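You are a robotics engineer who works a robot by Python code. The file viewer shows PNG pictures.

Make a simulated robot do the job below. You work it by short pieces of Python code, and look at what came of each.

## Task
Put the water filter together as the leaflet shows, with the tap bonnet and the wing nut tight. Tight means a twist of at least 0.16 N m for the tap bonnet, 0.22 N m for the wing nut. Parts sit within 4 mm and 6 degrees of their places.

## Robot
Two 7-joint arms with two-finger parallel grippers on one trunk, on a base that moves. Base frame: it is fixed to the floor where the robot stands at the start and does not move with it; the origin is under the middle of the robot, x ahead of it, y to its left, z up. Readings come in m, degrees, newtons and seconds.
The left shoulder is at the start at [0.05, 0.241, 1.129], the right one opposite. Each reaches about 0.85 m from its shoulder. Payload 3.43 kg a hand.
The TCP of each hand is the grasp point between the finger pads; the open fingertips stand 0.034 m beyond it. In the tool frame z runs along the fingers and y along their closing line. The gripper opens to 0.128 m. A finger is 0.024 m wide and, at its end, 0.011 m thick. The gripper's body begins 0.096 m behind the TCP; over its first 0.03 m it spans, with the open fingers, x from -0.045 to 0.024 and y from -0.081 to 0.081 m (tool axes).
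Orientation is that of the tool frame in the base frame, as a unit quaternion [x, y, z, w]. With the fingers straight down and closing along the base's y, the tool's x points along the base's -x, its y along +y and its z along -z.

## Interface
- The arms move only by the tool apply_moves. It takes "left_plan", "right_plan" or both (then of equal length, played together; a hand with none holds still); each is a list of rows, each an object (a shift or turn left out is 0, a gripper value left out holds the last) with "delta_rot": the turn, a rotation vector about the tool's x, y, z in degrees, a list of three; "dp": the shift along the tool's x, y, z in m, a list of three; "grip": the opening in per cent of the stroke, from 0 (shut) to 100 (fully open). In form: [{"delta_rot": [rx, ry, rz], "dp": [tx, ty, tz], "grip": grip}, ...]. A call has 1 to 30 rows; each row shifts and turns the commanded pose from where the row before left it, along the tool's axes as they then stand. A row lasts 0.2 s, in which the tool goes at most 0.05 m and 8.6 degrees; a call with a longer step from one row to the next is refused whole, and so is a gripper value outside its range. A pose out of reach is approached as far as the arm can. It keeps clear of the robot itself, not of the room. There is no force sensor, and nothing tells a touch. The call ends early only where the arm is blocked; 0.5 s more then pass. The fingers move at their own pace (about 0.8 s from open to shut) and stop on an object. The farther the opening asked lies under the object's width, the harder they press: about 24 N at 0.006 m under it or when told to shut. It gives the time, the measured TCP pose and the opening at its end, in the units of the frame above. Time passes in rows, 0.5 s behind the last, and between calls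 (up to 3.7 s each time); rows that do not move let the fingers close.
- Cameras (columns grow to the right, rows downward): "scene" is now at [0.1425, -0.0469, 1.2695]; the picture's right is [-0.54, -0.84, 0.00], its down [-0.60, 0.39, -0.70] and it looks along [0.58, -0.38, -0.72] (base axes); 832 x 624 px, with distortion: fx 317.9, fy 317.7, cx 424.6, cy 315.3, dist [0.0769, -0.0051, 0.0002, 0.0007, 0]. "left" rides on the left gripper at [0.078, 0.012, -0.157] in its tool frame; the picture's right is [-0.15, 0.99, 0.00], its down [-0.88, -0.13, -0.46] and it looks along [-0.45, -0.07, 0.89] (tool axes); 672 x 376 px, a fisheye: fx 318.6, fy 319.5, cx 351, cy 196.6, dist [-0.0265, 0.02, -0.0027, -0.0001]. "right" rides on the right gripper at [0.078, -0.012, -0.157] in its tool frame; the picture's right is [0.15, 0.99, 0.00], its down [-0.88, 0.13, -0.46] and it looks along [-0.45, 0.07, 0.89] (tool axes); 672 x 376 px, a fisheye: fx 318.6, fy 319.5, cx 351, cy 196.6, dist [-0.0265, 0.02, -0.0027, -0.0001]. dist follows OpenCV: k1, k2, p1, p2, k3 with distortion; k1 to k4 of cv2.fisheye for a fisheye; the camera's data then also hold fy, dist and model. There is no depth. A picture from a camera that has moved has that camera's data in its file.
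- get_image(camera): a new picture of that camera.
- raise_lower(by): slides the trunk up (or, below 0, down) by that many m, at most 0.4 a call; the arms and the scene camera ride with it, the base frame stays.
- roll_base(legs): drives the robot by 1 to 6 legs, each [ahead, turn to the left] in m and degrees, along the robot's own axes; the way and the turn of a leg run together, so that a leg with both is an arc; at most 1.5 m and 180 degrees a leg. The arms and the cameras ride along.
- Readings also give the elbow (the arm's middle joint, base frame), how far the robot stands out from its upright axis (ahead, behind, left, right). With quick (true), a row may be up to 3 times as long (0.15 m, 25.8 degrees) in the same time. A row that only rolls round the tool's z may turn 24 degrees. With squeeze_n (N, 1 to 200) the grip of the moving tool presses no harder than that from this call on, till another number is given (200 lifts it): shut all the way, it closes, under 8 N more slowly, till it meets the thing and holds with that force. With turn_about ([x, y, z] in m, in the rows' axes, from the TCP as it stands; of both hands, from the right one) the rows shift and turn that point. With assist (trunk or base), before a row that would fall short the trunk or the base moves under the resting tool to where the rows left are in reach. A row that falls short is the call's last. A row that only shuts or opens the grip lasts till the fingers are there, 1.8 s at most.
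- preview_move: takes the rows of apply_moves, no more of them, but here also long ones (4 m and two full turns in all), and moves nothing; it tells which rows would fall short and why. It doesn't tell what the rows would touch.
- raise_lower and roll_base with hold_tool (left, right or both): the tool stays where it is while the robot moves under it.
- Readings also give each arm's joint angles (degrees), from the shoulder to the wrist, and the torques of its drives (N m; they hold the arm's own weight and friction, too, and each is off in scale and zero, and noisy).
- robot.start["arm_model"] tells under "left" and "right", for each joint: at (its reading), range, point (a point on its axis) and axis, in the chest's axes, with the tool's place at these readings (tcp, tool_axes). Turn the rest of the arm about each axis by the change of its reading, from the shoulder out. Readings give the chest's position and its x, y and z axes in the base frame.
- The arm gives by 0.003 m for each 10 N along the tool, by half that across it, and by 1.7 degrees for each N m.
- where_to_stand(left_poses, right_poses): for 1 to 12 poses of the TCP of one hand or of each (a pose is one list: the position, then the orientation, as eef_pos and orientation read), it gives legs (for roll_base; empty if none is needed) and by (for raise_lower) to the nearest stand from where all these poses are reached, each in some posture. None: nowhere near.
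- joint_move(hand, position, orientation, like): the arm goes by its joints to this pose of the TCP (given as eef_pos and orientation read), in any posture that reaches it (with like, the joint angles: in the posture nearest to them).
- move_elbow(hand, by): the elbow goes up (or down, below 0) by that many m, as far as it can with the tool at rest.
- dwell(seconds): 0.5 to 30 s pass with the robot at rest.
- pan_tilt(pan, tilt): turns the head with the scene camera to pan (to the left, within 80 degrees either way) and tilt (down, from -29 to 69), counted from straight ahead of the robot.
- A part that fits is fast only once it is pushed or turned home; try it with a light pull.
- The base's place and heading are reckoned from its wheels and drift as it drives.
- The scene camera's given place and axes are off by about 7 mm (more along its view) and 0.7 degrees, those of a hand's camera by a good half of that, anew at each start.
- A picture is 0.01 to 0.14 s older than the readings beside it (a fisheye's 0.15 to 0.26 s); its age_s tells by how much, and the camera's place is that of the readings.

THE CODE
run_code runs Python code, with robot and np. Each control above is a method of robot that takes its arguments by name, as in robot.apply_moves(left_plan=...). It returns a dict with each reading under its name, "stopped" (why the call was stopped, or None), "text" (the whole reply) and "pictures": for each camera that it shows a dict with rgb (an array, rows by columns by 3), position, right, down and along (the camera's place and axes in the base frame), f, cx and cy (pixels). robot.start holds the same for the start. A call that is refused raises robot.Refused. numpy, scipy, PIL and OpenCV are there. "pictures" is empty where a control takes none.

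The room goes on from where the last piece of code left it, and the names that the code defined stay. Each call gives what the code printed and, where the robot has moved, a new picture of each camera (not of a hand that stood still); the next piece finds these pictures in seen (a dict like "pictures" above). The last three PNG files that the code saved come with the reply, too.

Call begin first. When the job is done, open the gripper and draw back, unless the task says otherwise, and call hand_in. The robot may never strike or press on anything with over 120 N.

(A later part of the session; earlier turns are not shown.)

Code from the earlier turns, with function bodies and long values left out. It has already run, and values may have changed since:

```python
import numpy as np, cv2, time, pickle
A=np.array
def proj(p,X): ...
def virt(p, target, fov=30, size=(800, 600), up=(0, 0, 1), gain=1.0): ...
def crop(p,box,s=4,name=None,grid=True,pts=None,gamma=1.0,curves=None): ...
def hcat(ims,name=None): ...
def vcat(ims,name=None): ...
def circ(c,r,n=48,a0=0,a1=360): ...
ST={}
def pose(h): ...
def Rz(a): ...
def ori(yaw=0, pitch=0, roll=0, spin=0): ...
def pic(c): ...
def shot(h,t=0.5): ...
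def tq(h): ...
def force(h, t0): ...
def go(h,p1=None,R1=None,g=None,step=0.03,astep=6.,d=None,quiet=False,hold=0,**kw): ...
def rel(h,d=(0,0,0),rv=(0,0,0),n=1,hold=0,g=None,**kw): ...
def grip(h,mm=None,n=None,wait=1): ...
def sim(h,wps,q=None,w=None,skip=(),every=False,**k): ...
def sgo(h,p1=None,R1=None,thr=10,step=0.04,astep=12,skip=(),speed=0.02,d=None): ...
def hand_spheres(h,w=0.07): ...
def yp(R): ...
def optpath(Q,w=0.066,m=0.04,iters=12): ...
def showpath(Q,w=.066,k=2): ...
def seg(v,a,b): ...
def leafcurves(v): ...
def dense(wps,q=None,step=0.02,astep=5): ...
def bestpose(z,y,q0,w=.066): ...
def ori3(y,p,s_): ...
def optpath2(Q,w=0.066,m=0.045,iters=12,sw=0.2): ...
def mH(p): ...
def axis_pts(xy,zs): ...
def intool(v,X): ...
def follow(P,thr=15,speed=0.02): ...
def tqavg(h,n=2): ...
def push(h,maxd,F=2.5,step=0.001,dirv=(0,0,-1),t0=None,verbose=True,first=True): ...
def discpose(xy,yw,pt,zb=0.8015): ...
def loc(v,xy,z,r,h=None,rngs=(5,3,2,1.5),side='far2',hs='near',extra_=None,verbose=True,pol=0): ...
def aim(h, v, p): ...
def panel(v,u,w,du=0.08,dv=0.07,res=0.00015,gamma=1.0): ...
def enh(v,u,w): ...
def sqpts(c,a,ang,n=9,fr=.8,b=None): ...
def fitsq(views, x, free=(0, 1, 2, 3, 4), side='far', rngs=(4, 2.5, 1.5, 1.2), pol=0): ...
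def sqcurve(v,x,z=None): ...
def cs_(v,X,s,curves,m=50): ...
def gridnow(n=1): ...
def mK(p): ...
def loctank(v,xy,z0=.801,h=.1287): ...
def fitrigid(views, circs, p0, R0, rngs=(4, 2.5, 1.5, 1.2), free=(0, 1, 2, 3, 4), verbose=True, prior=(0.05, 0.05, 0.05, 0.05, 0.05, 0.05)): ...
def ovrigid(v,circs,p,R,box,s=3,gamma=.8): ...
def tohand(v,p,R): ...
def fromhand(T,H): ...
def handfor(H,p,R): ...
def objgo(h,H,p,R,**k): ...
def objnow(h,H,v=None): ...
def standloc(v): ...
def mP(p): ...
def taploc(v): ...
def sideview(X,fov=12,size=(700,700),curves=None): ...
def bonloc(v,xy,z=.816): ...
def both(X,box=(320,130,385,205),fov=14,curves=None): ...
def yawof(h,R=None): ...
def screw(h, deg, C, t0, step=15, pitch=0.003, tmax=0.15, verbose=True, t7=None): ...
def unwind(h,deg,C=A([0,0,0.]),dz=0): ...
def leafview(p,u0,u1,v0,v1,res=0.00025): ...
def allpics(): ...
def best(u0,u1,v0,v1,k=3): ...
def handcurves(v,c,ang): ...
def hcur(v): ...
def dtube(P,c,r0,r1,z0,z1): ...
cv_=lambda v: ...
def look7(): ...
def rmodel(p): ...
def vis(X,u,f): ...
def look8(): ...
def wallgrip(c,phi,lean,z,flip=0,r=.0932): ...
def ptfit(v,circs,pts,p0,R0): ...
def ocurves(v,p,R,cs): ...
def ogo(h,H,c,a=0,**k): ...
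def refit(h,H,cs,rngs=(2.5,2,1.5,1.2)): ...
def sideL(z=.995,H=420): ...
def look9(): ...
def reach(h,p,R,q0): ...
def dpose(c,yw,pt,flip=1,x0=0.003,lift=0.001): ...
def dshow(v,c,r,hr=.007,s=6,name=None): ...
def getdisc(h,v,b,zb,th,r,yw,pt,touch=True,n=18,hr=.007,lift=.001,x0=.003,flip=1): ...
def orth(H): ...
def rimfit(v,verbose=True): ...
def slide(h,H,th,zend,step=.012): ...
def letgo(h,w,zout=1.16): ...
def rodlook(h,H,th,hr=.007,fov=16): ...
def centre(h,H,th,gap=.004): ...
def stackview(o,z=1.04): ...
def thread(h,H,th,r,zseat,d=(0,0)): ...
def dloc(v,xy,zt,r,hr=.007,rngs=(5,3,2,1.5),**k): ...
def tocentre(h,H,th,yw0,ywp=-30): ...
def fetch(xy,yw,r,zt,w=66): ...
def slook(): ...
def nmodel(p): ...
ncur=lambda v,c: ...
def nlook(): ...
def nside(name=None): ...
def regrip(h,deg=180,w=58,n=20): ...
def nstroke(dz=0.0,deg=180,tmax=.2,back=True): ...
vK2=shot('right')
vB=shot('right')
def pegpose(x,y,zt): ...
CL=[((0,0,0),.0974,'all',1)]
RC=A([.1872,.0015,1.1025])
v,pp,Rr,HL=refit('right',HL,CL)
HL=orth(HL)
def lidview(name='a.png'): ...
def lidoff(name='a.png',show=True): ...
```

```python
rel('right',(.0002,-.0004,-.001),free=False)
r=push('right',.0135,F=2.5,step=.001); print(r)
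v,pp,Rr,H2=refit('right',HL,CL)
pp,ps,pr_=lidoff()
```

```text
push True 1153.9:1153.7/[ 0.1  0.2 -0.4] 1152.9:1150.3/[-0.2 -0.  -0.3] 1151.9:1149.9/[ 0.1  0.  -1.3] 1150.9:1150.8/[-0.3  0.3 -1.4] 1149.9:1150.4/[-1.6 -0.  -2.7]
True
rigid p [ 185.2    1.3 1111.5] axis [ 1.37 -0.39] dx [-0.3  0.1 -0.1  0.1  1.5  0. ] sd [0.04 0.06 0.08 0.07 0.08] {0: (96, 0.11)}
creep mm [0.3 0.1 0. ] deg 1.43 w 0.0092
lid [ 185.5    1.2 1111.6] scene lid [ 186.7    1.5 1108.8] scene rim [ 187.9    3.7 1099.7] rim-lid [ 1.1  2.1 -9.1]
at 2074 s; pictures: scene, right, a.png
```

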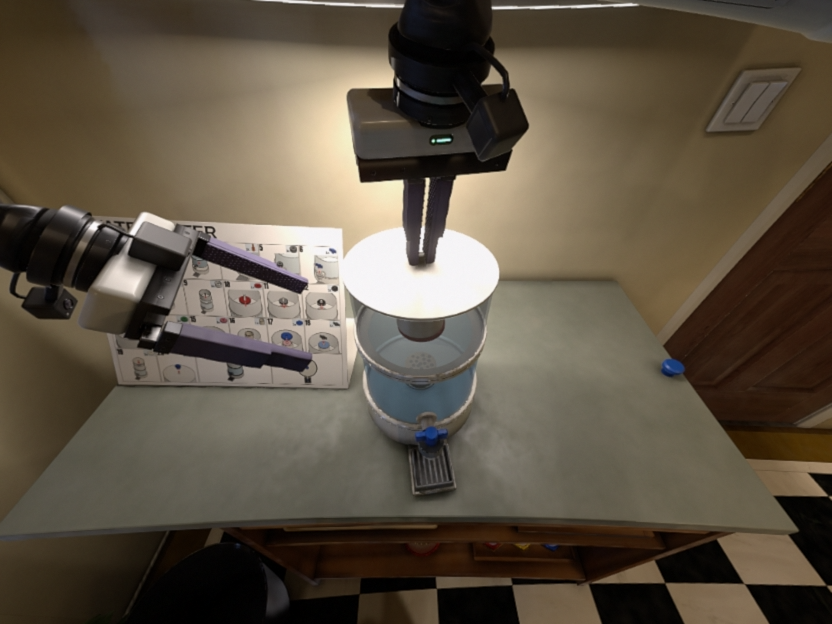

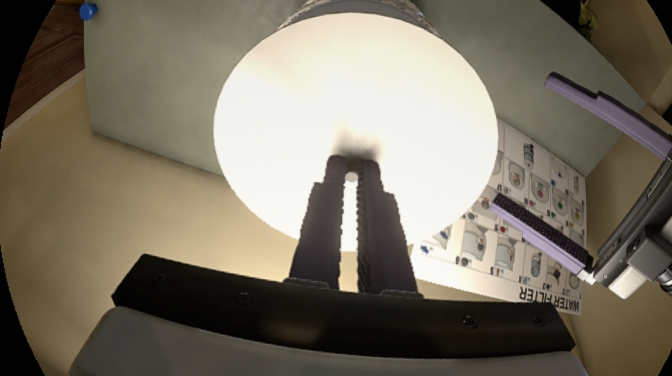

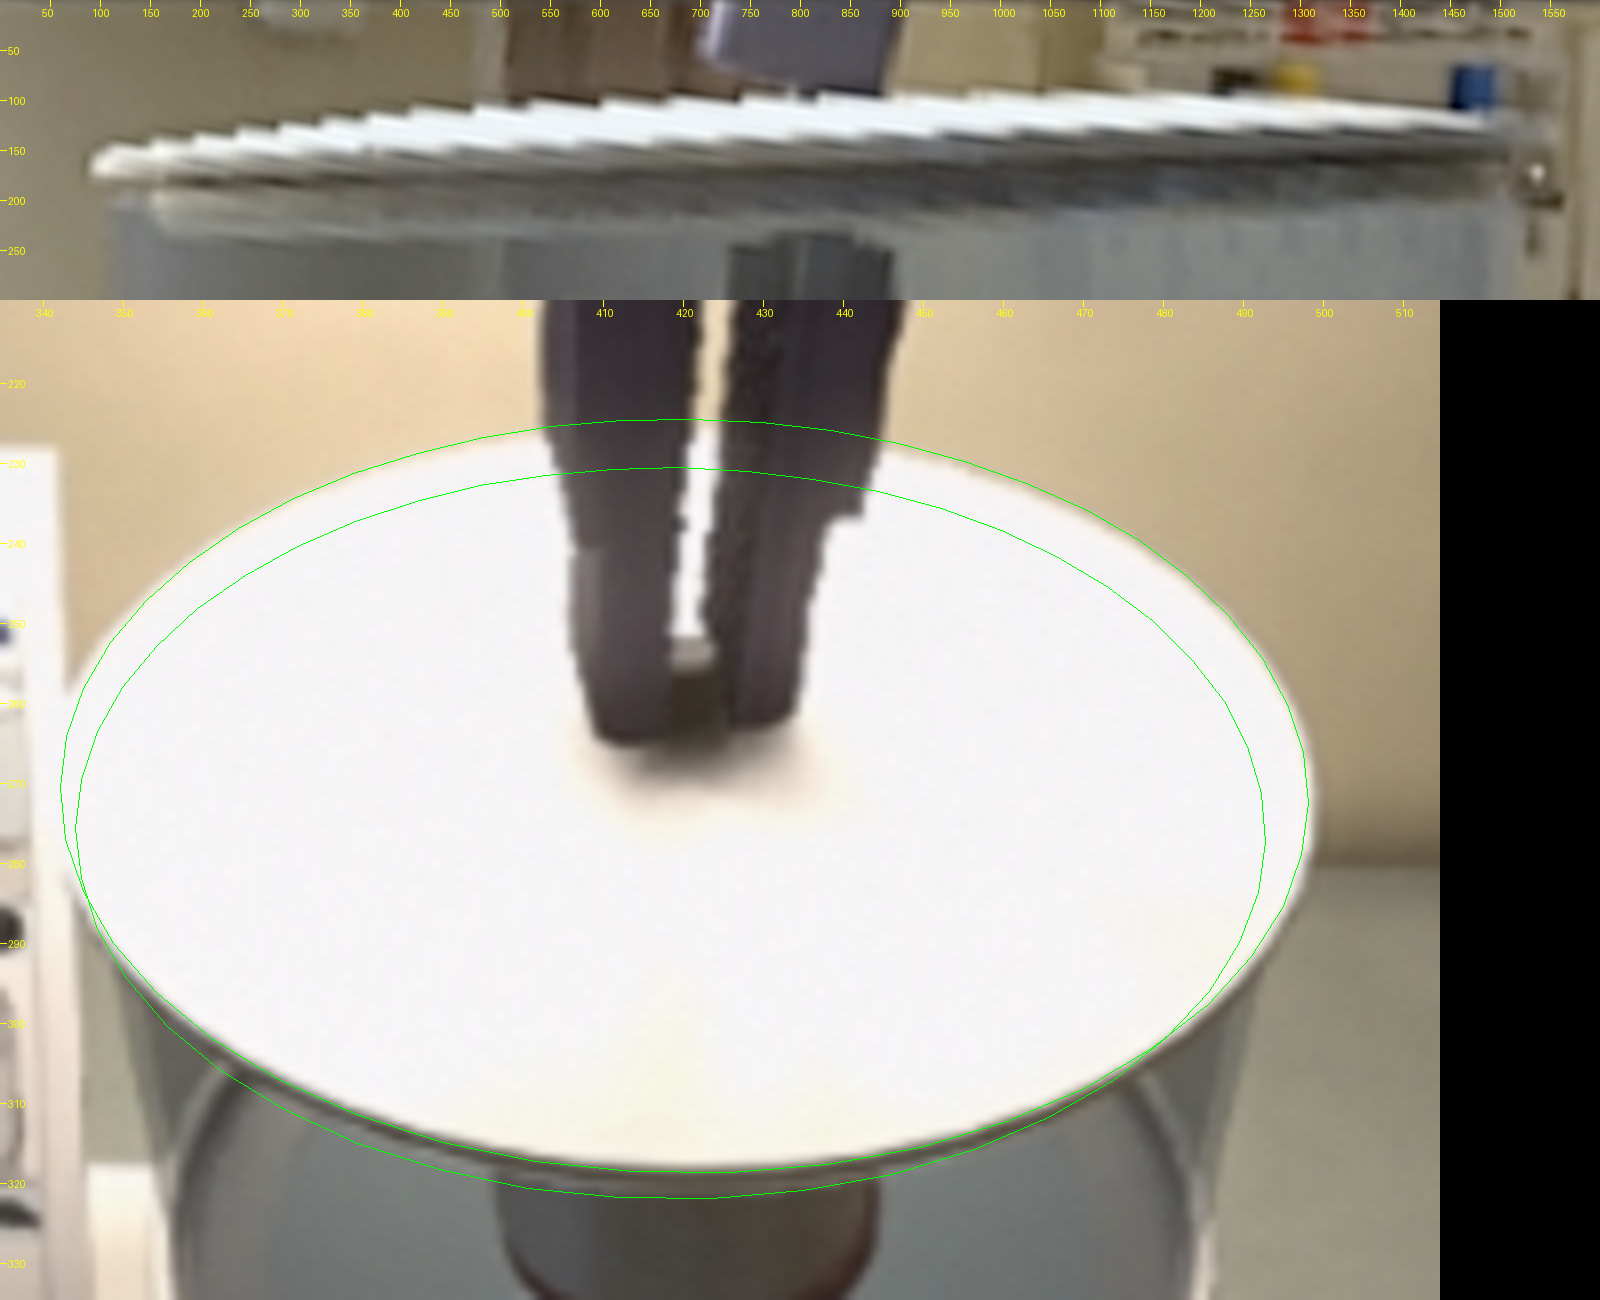

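```python
t0=ST['t0']
rel('right',(0,0,.0008),free=False)
for k in range(2):
    rel('right',(.0008,0,0),free=False); print(force('right',t0).round(1),pose('right')[0])
r=push('right',.009,F=3,step=.001,t0=t0,first=False); print(r)
v,pp,Rr,H2=refit('right',orth(H2),CL)
vl,vs=lidview()
```

```text
[-0.1  0.1 -0.1] [0.1813 0.0024 1.1502]
[ 0.2  0.6 -0.9] [0.1831 0.0015 1.1502]
push True 1149.7:1149.4/[-0.  -0.4 -0.1] 1148.7:1148.7/[-0.1  0.   0.1] 1147.7:1147.0/[ 0.1 -0.1 -0.9] 1146.7:1146.4/[-0.6 -0.2 -0.7] 1145.7:1145.4/[ 0.4  0.3 -1.3] 1144.7:1145.2/[-0.3 -1.  -2.4] 1143.7:1145.2/[-0.6 -0.5 -4.2]
True
rigid p [ 186.6    0.7 1106.1] axis [-0.32  0.08] dx [ 0.3 -0.1  0.2 -0.3 -1.7  0. ] sd [0.04 0.06 0.08 0.08 0.09] {0: (97, 0.12)}
creep mm [-0.3 -0.2 -0.1] deg 1.68 w 0.0092
at 2080 s; pictures: scene, right, a.png
```

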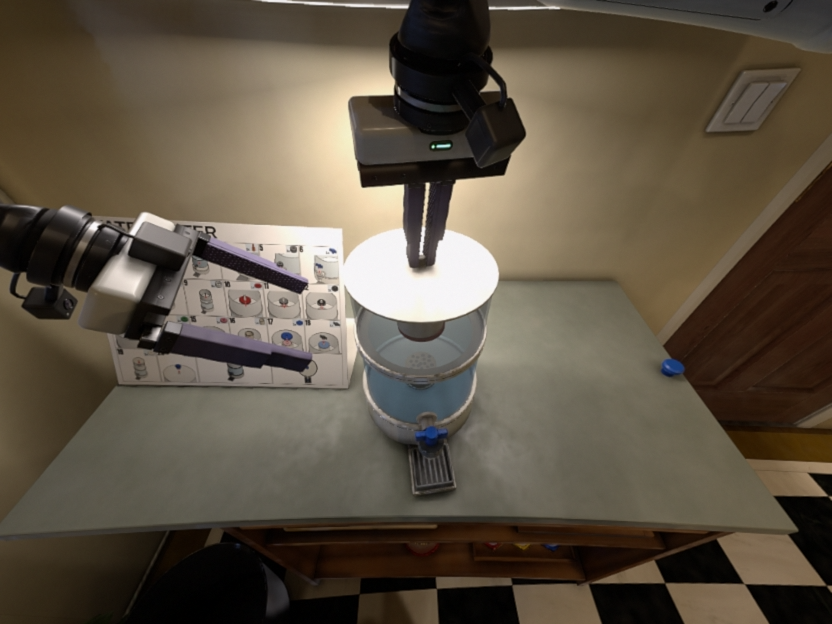

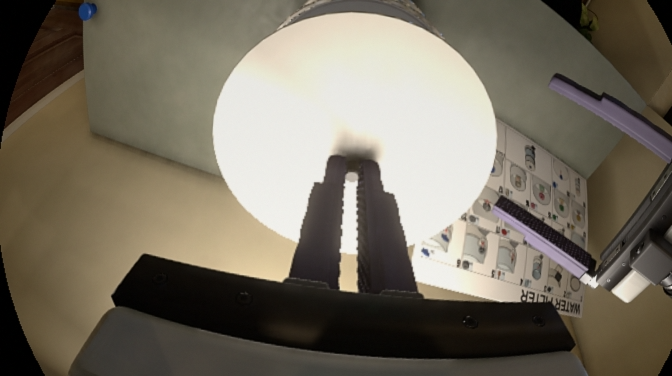

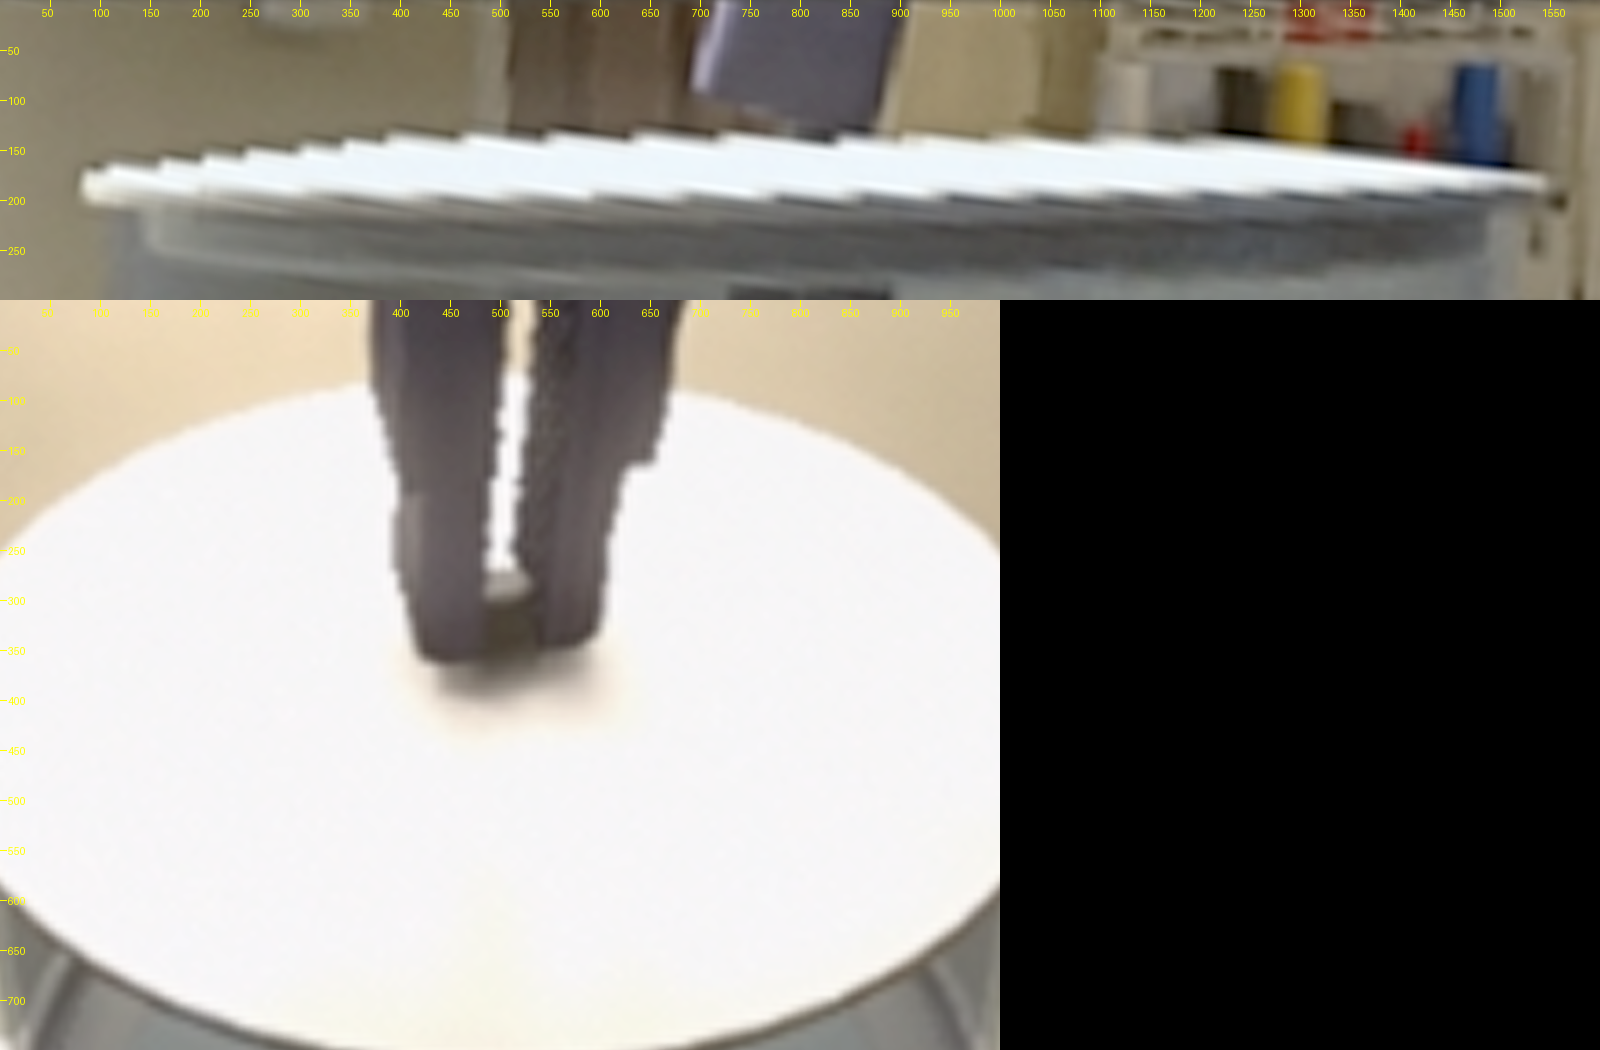

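```python
rel('right',(0,0,.0012),free=False); grip('right',30)
go('right',d=(0,0,.022),step=.008)
v=shot('right'); pLd,RLd2=fitrigid([v],CL,pp,np.eye(3))
vl=pic('left'); q=virt(vl,A([RC[0],RC[1],1.108]),36,(1600,300)); a=crop(q,(0,0,1600,300),1,gamma=.7)
vcat([a,cs_(v,pLd+[0,0,.01],12,[proj(v,circ(pLd+[0,0,.004],.0047)),proj(v,circ(pLd+[0,0,.015],.0047))],m=25)],'a.png')
W=[(A([.17,-.15,1.18]),ori(10,15)),(A([.2,-.32,1.08]),ori(0,20)),(A([.23,-.47,.92]),ori(-20,15))]
r=sim('right',W,w=.06)
```

```text
right width 0.0296
right at [0.1802 0.0017 1.1643] err [-3.   0.4 -2.6] [ 0.2 -0.2 -0.2] w 0.03 q [116  14 -88  88 102 -91  62]
rigid p [ 186.7   -0.1 1106.1] axis [-0.07  0.19] dx [ 0.  -0.8 -0.1 -0.2 -0.1  0. ] sd [0.05 0.06 0.1  0.09 0.1 ] {0: (97, 0.14)}
sim [ 0.17 -0.15  1.18] min (33, 'tank', 53) end (47, 'tank', 58) err 0 [117.  39. -87. 103. 103. -96.  55.] el [-0.02 -0.42  1.32]
sim [ 0.2  -0.32  1.08] min (47, 'tank', 58) end (134, 'shelf', 9) err 0 [108.  66. -94. 110.  87. -85.  44.] el [-0.1  -0.51  1.25]
sim [ 0.23 -0.47  0.92] min (131, 'shelf', 9) end (171, 'shelf', 9) err 0 [  92.   69. -103.   88.   81.  -67.   41.] el [-0.11 -0.52  1.21]
at 2083 s; pictures: scene, right, a.png
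```

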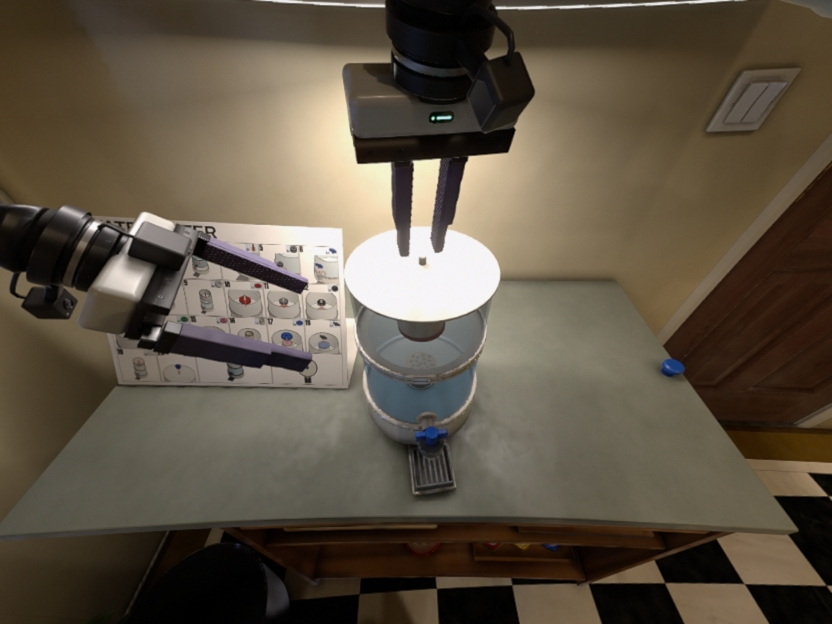

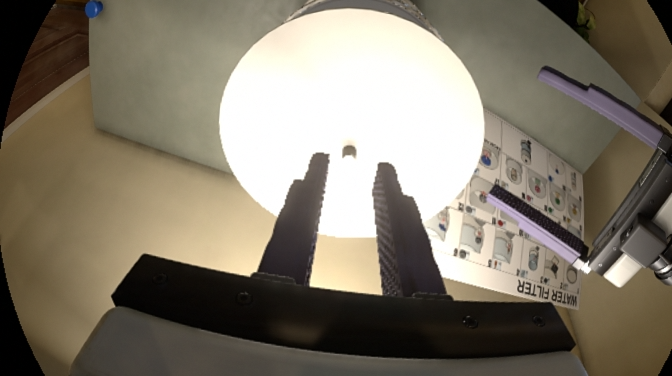

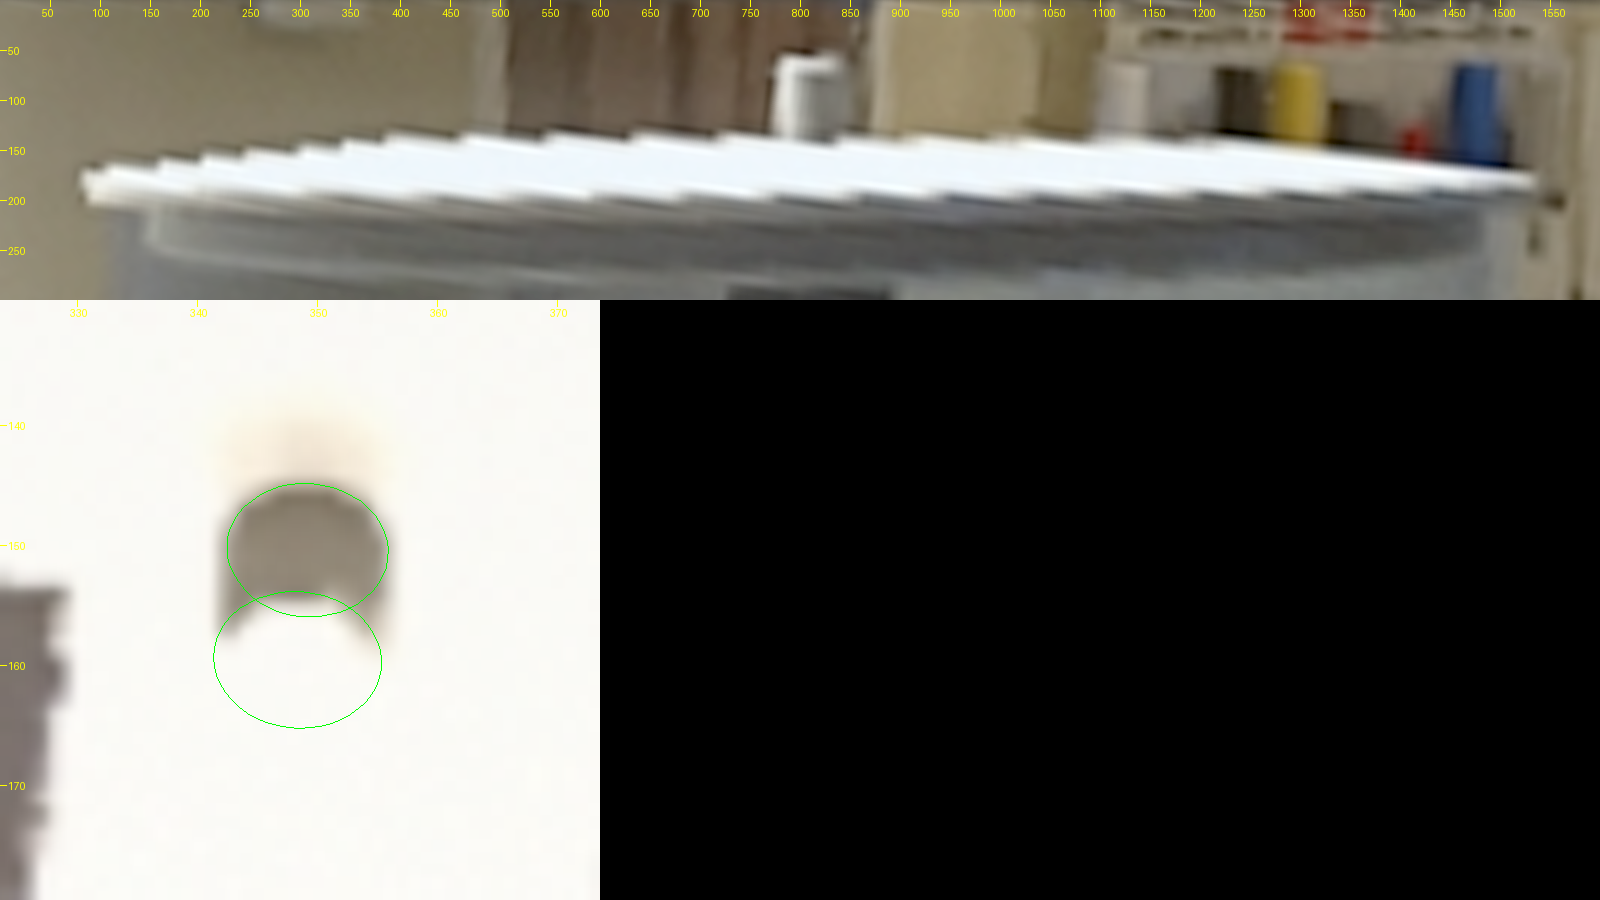

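```python
go('right',d=(0,0,.015),step=.008); grip('right',54)
for p,R in W[:2]: sgo('right',p,R)
RK=ori(-16,15)
KT=A([.2459,-.4973,.8274])
sgo('right',KT+[0,0,.03]-RK@A([0,0,.034]),RK)
vK3=shot('right')
def kcurves(v,p,R=np.eye(3),m=((0,.0133),(-.003,.0163),(-.0105,.0163),(-.0265,.0105))):
    return ocurves(v,p,R,[((0,0,z),r,'all',0) for z,r in m])
hcat([cs_(v,KT-[0,0,.012],8,kcurves(v,KT),m=m) for v,m in ((vK3,35),(vK2,35),(vB,40))],'a.png')
```

```text
right at [0.1803 0.0005 1.179 ] err [-2.  -1.  -2.2] [ 0.  -0.2 -0. ] w 0.03 q [117  14 -87  86 102 -93  61]
right width 0.0543
right at [ 0.1698 -0.1482  1.1819] min (45, 'tank', 53) end (50, 'tank', 58) q [118  39 -87 102 104 -96  55] el [-0.02 -0.42  1.33]
right at [ 0.2018 -0.321   1.0787] min (52, 'tank', 58) end (132, 'shelf', 9) q [108  66 -93 110  87 -85  44] el [-0.1  -0.52  1.25]
right at [ 0.2365 -0.4935  0.8879] min (129, 'shelf', 9) end (198, 'shelf', 9) q [  87   68 -103   81   83  -61   32] el [-0.11 -0.52  1.2 ]
at 2099 s; pictures: scene, right, a.png
```

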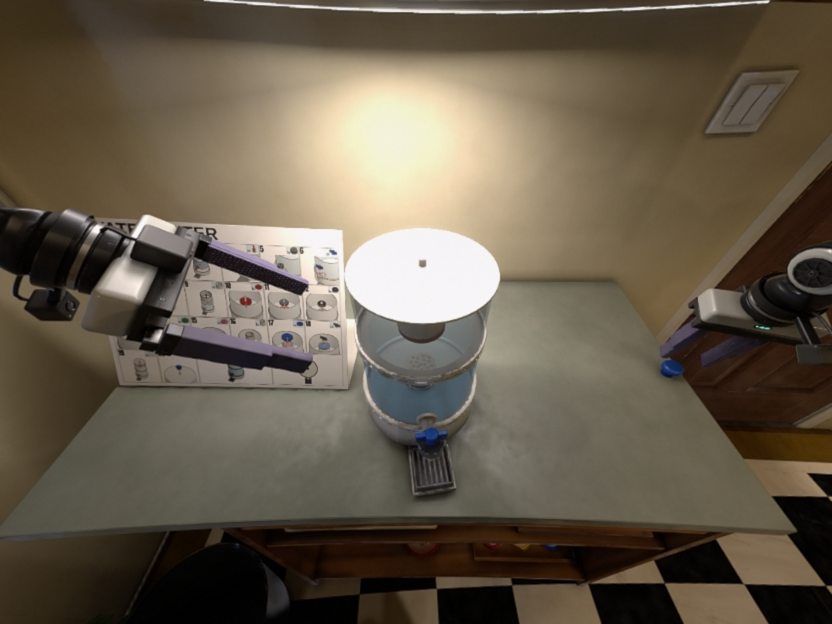

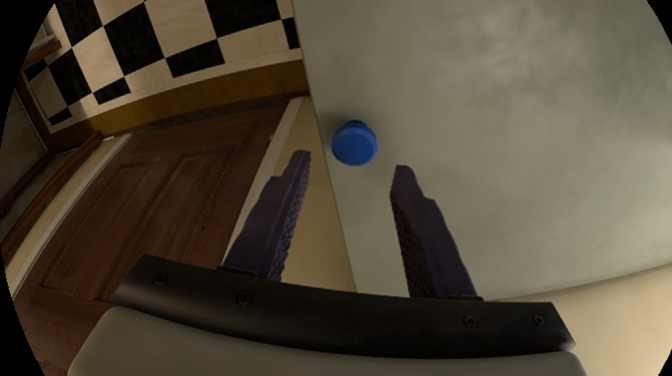

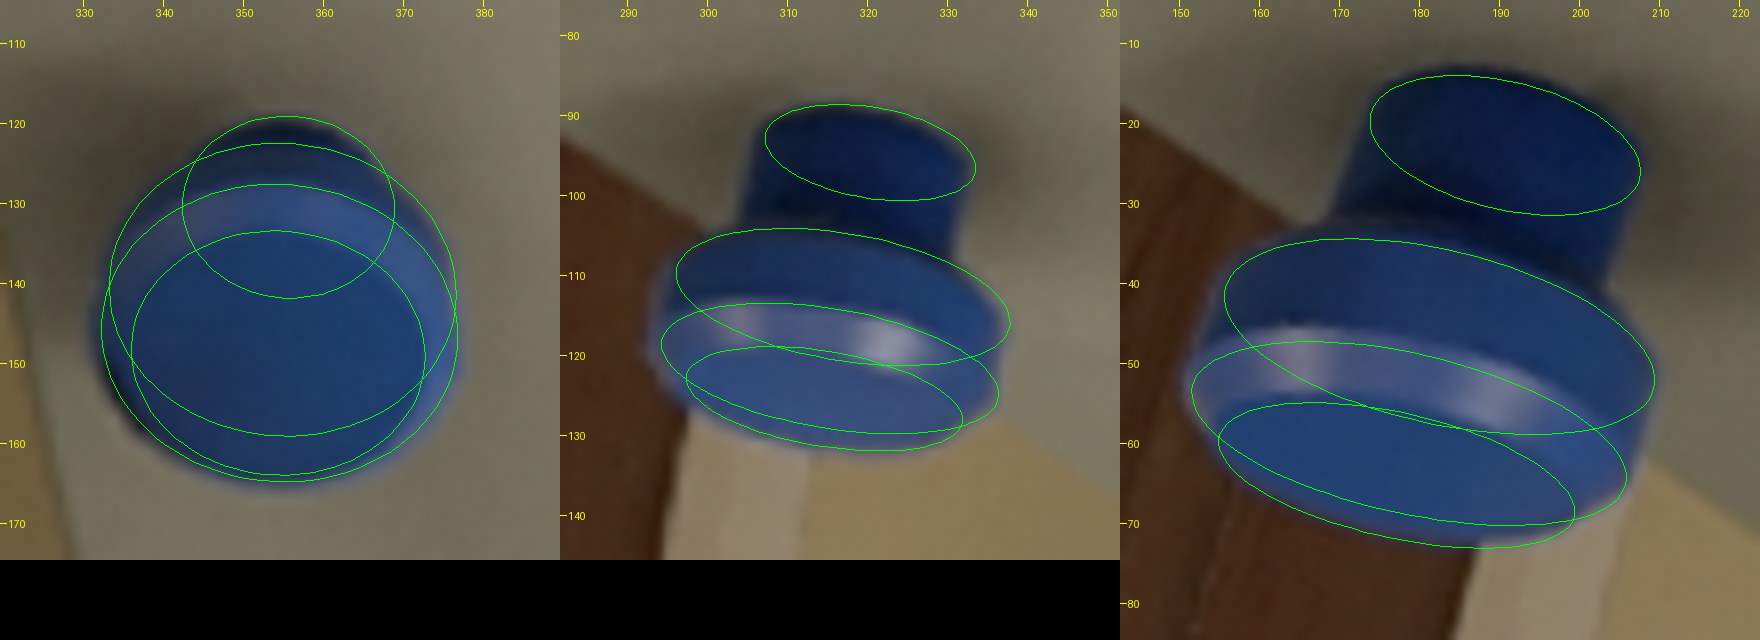

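```python
KM=((0,.0138),(-.0032,.017),(-.0107,.017),(-.0265,.011))
CK=[((0,0,-.0032),.017,'far2',0),((0,0,-.0107),.017,'near',0),((0,0,-.0265),.011,lambda *a:None,0)][:2]
pk,_=fitrigid([vK3],CK,KT,np.eye(3),free=(0,1),rngs=(2.5,1.5,1.2))
G=A([0,0,.024])
go('right',pk+[0,0,-.007+.012]-RK@G,RK,step=.012)
v=shot('right'); pk2,_=fitrigid([v],CK,pk,np.eye(3),free=(0,1),rngs=(2.5,1.5,1.2))
e=pk2+[0,0,-.007]-(v['tcp'][0]+v['tcp'][1]@G); print('e',(e*1000).round(1))
go('right',d=e,step=.006)
v=shot('right'); pk3,_=fitrigid([v],CK,pk2,np.eye(3),free=(0,1),rngs=(2.5,1.5,1.2))
e=pk3+[0,0,-.007]-(v['tcp'][0]+v['tcp'][1]@G); print('e',(e*1000).round(1),'tool',(v['tcp'][1].T@e*1000).round(1))
hcat([cs_(v,pk3-[0,0,.012],8,kcurves(v,pk3,m=KM),m=55)],'a.png')
```

```text
rigid p [ 246.1 -497.7  827.4] axis [0. 0.] dx [ 0.2 -0.4  0.   0.   0.   0. ] sd [0.17 0.1 ] {0: (15, 0.21), 1: (15, 0.76)}
right at [ 0.2389 -0.4967  0.8554] err [-1.2 -0.7 -0.2] [ 0.1 -0.1  0. ] w 0.0543 q [  83   66 -103   78   83  -57   31]
rigid p [ 246.5 -496.9  827.4] axis [0. 0.] dx [0.4 0.9 0.  0.  0.  0. ] sd [0.13 0.11] {0: (16, 0.49), 1: (15, 0.37)}
e [  0.1   1.3 -11.1]
right at [ 0.2402 -0.493   0.8459] err [0.3 2.  1.5] [ 0.1 -0.2  0. ] w 0.0543 q [  81   65 -103   77   83  -55   32]
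rigid p [ 246.8 -496.9  827.4] axis [0. 0.] dx [ 0.2 -0.   0.   0.   0.   0. ] sd [0.1  0.08] {0: (17, 0.25), 1: (14, 0.29)}
e [ 0.4 -1.2 -2.1] tool [-0.2 -1.   2.2]
at 2102 s; pictures: scene, right, a.png
```

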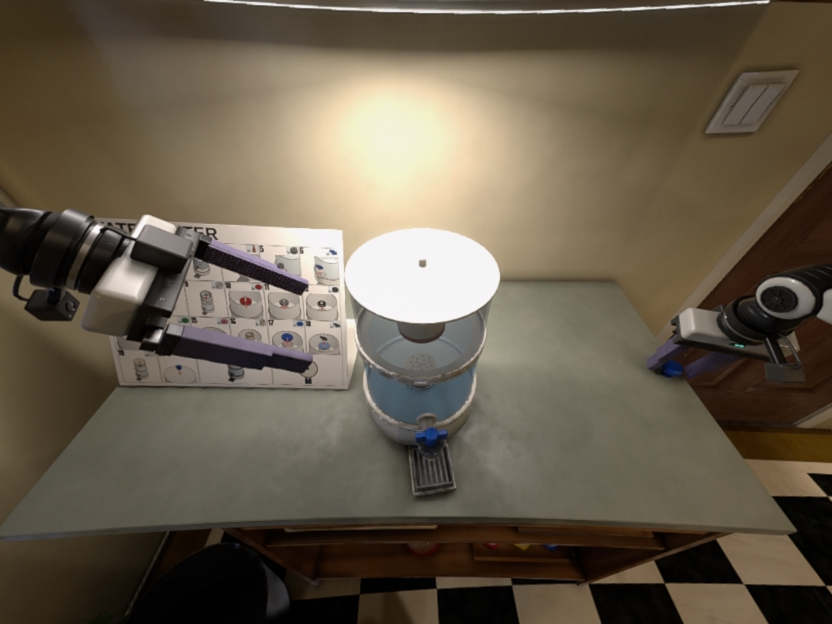

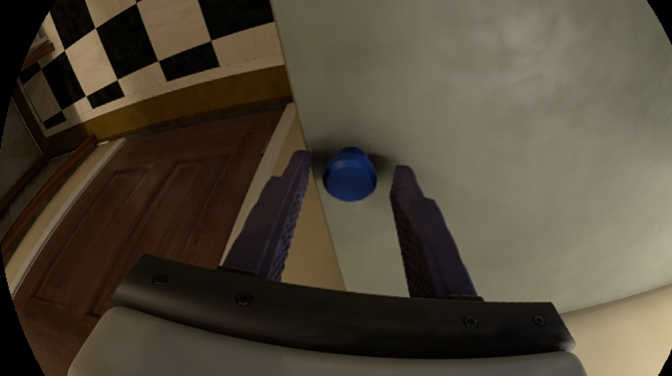

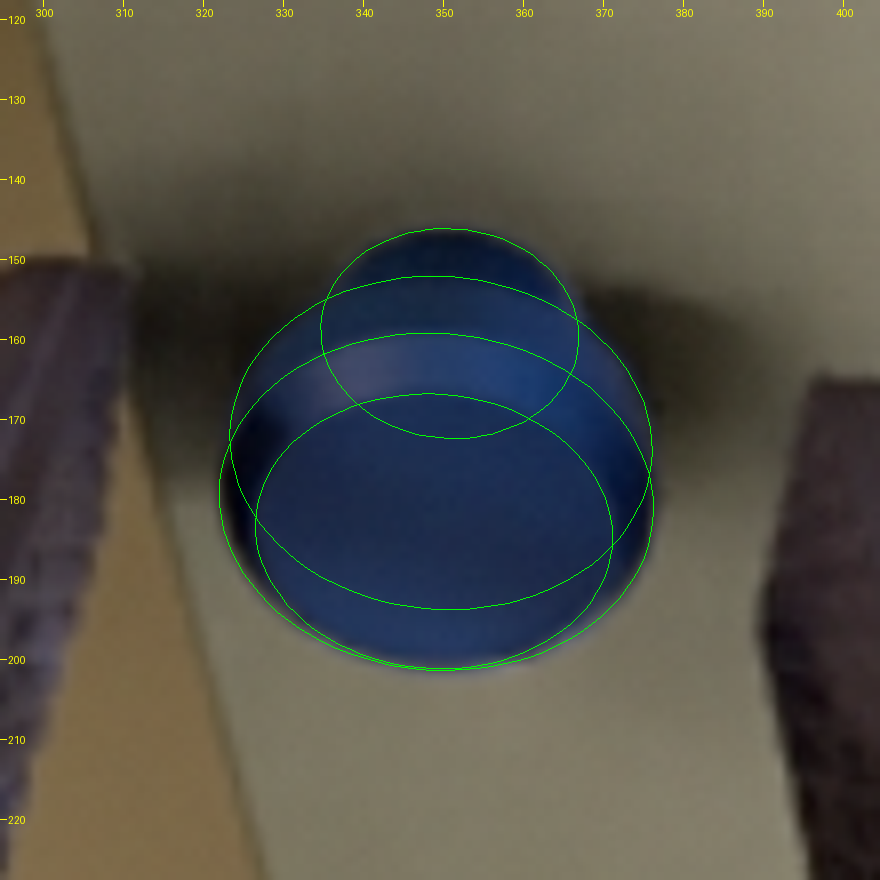

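```python
rel('right',(0,-.0006,-.001),free=False)
grip('right',0,n=7); grip('right',0,n=200)
v=shot('right'); pk4,_=fitrigid([v],CK,pk3,np.eye(3),free=(0,1),rngs=(2.5,1.5,1.2)); HK=orth(tohand(v,pk4,np.eye(3))); print(HK[0])
a=cs_(v,pk4-[0,0,.012],8,kcurves(v,pk4,m=KM),m=45)
go('right',d=(0,0,.02),step=.007)
sgo('right',*handfor(HK,A([.21,-.33,.90]),Rz(10)),speed=.02)
v,pk5,Rk5=objnow('right',HK)
hcat([a,cs_(v,pk5-[0,0,.012],8,kcurves(v,pk5,Rk5,m=KM),m=45)],'a.png'); print(ST['right_width'])
```

```text
right width 0.033
right width 0.0324
rigid p [ 246.1 -497.5  827.4] axis [0. 0.] dx [-0.6 -0.6  0.   0.   0.   0. ] sd [0.12 0.22] {0: (10, 0.37), 1: (10, 0.71)}
[-0.0013 -0.0004  0.0172]
right at [ 0.2387 -0.4946  0.8632] err [-1.3  0.4 -0.7] [ 0.1 -0.1  0. ] w 0.0324 q [  83   67 -102   79   83  -58   32]
right at [ 0.202  -0.329   0.9181] min (158, 'ring', 39) end (158, 'ring', 39) q [  92   64 -104  107   75  -68   53] el [-0.08 -0.51  1.21]
0.0324
at 2112 s; pictures: scene, right, a.png
```

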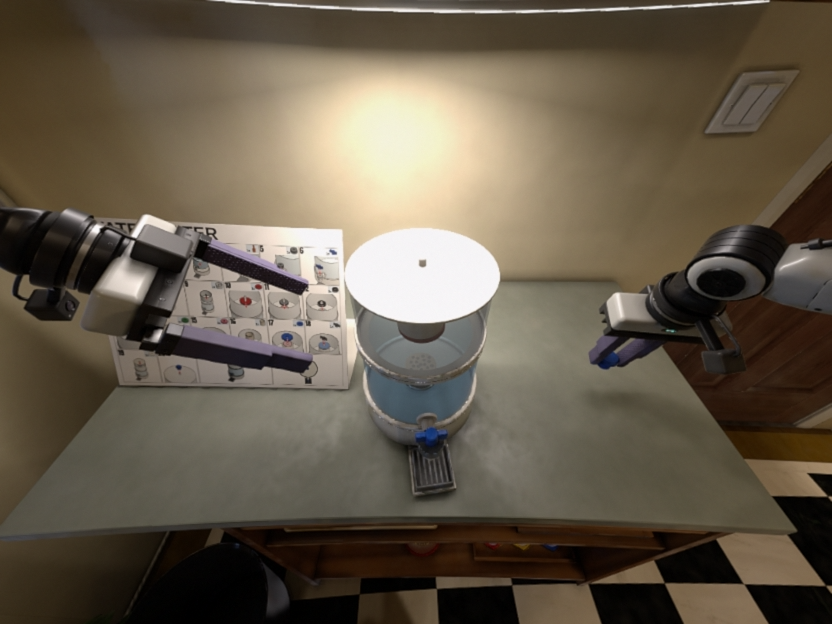

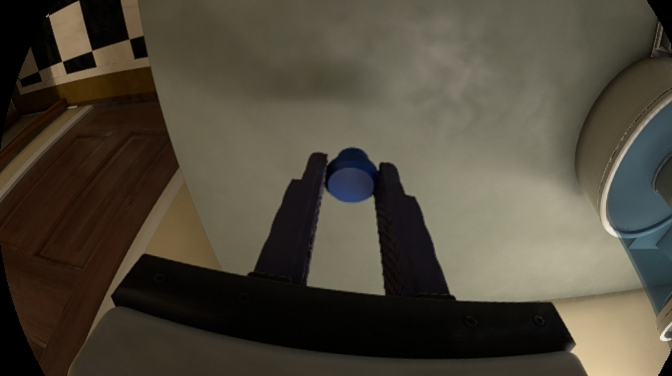

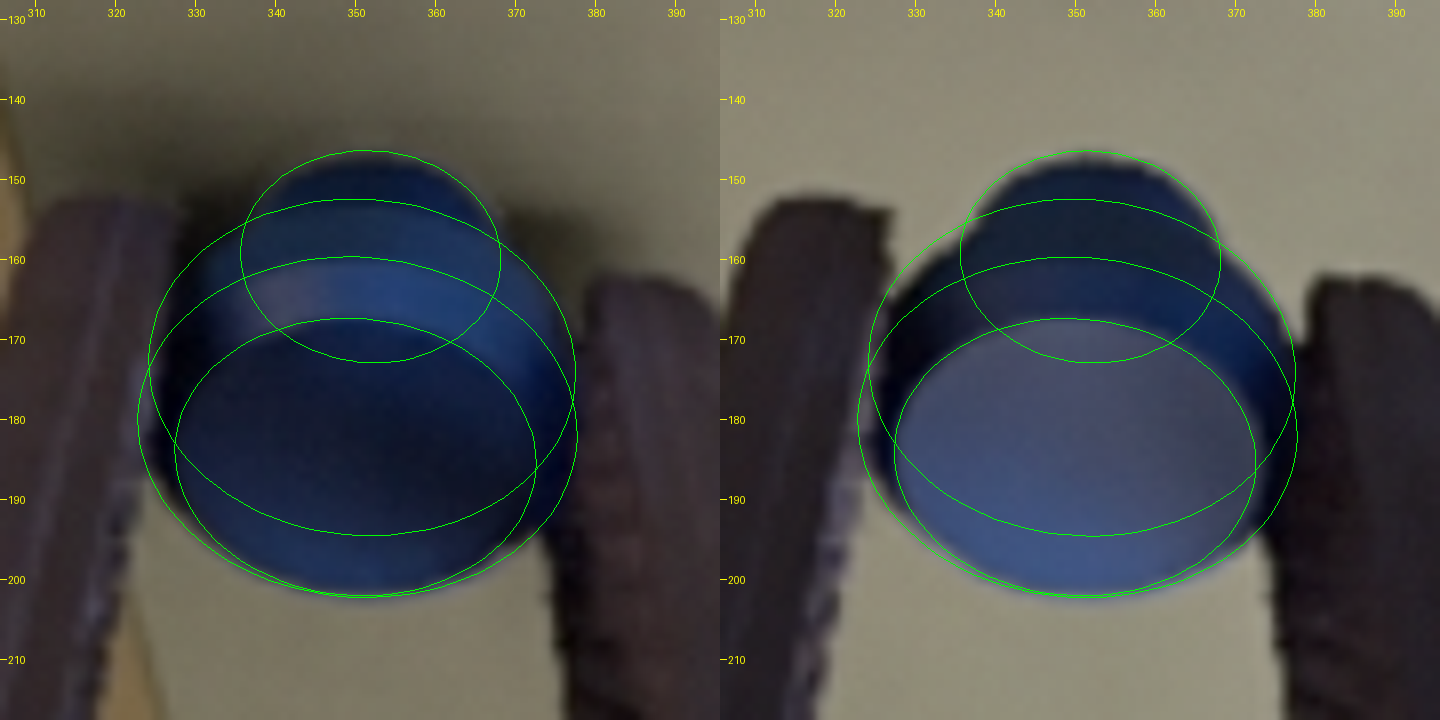

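```python
sgo('right',*handfor(HK,A([.19,-.24,1.16]),Rz(30)),speed=.03)
sgo('right',*handfor(HK,A([.187,.0,1.162]),Rz(30)),speed=.02)
CK2=[((0,0,-.0032),.0167,'far2',-1),((0,0,-.0265),.0107,'near2',-1)]
def klook(show=True):
    v,pk,Rk=objnow('right',HK)
    pl_,Rl_=fitrigid([v],CL,pLd,np.eye(3),free=(0,1,2),verbose=False)
    cb=pk-Rk[:,2]*.0265
    print('knob underside',(cb*1000).round(1),'axis',np.degrees(Rk[:2,2]).round(2),'peg top - underside',((pl_+[0,0,.0155]-cb)*1000).round(1))
    if show:
        vl=pic('left'); vs=pic('scene')
        q=virt(vl,A([pLd[0],pLd[1],1.122]),7,(560,560)); a=crop(q,(0,0,560,560),1,gamma=.8)
        q=virt(vs,A([pLd[0],pLd[1],1.122]),5.5,(560,560)); b=crop(q,(0,0,560,560),1,gamma=.8)
        hcat([cs_(v,pk-[0,0,.018],8,kcurves(v,pk,Rk,m=KM)+[proj(v,circ(pl_+[0,0,.004],.0047))],m=35),a,b],'a.png')
    return v,cb,pl_
v,cb,pl_=klook()
```

```text
right at [ 0.1849 -0.2401  1.1765] min (100, 'shelf', 41) end (100, 'shelf', 41) q [117  52 -88 102 102 -97  38] el [-0.06 -0.47  1.3 ]
right at [ 0.1806 -0.0017  1.1784] min (39, 'tank', 58) end (48, 'rod', 53) q [118  14 -88  87 103 -92  60] el [ 0.03 -0.3   1.35]
knob underside [ 187.4   -1.8 1134.4] axis [0.04 0.07] peg top - underside [ -0.2   1.3 -13.3]
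at 2124 s; pictures: scene, right, a.png
```

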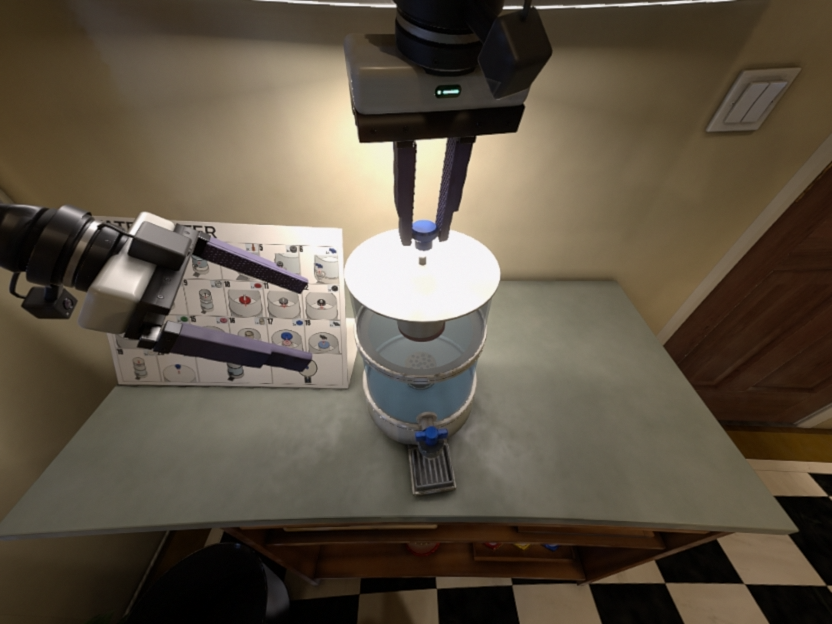

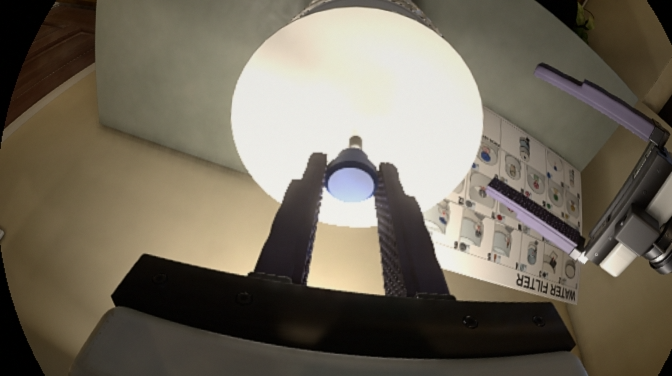

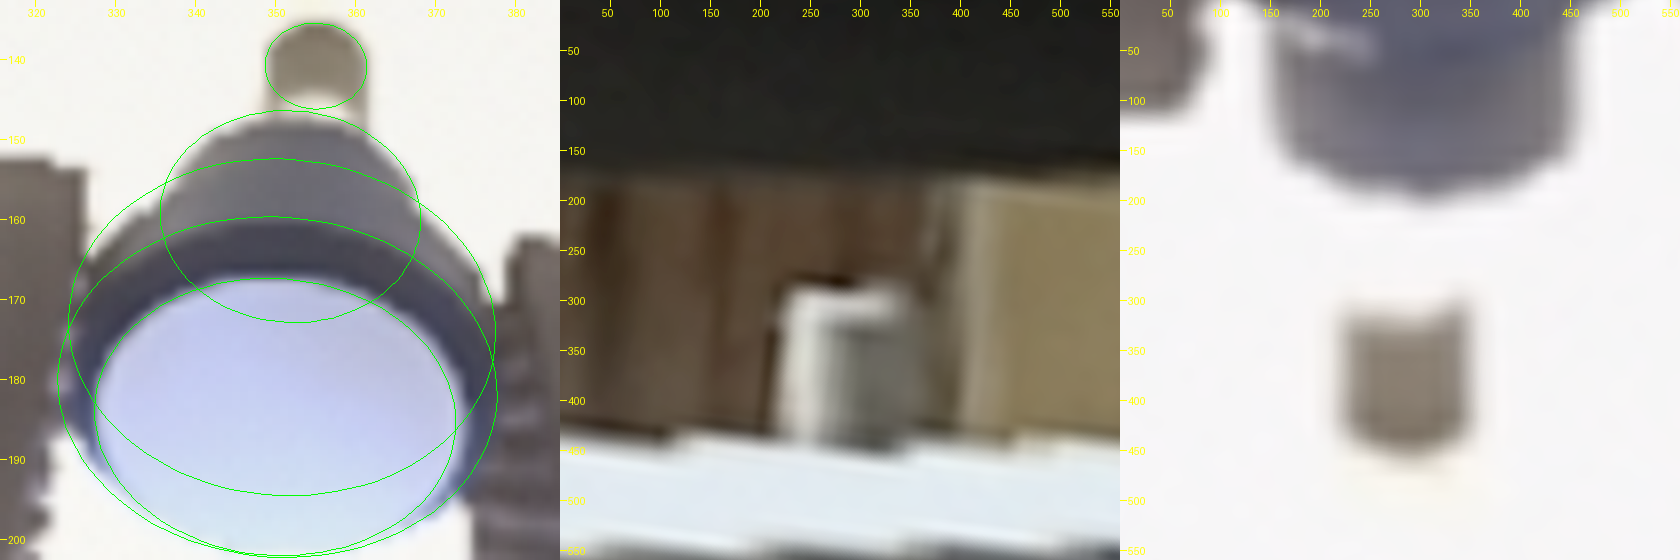

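```python
rel('right',(-.0002,.0008,-.0095),n=3,hold=1,free=False)
v,cb,pl_=klook()
```

```text
knob underside [ 186.8   -0.8 1125.7] axis [0.08 0.12] peg top - underside [ 0.5  0.2 -4.1]
at 2125 s; pictures: scene, right, a.png
```

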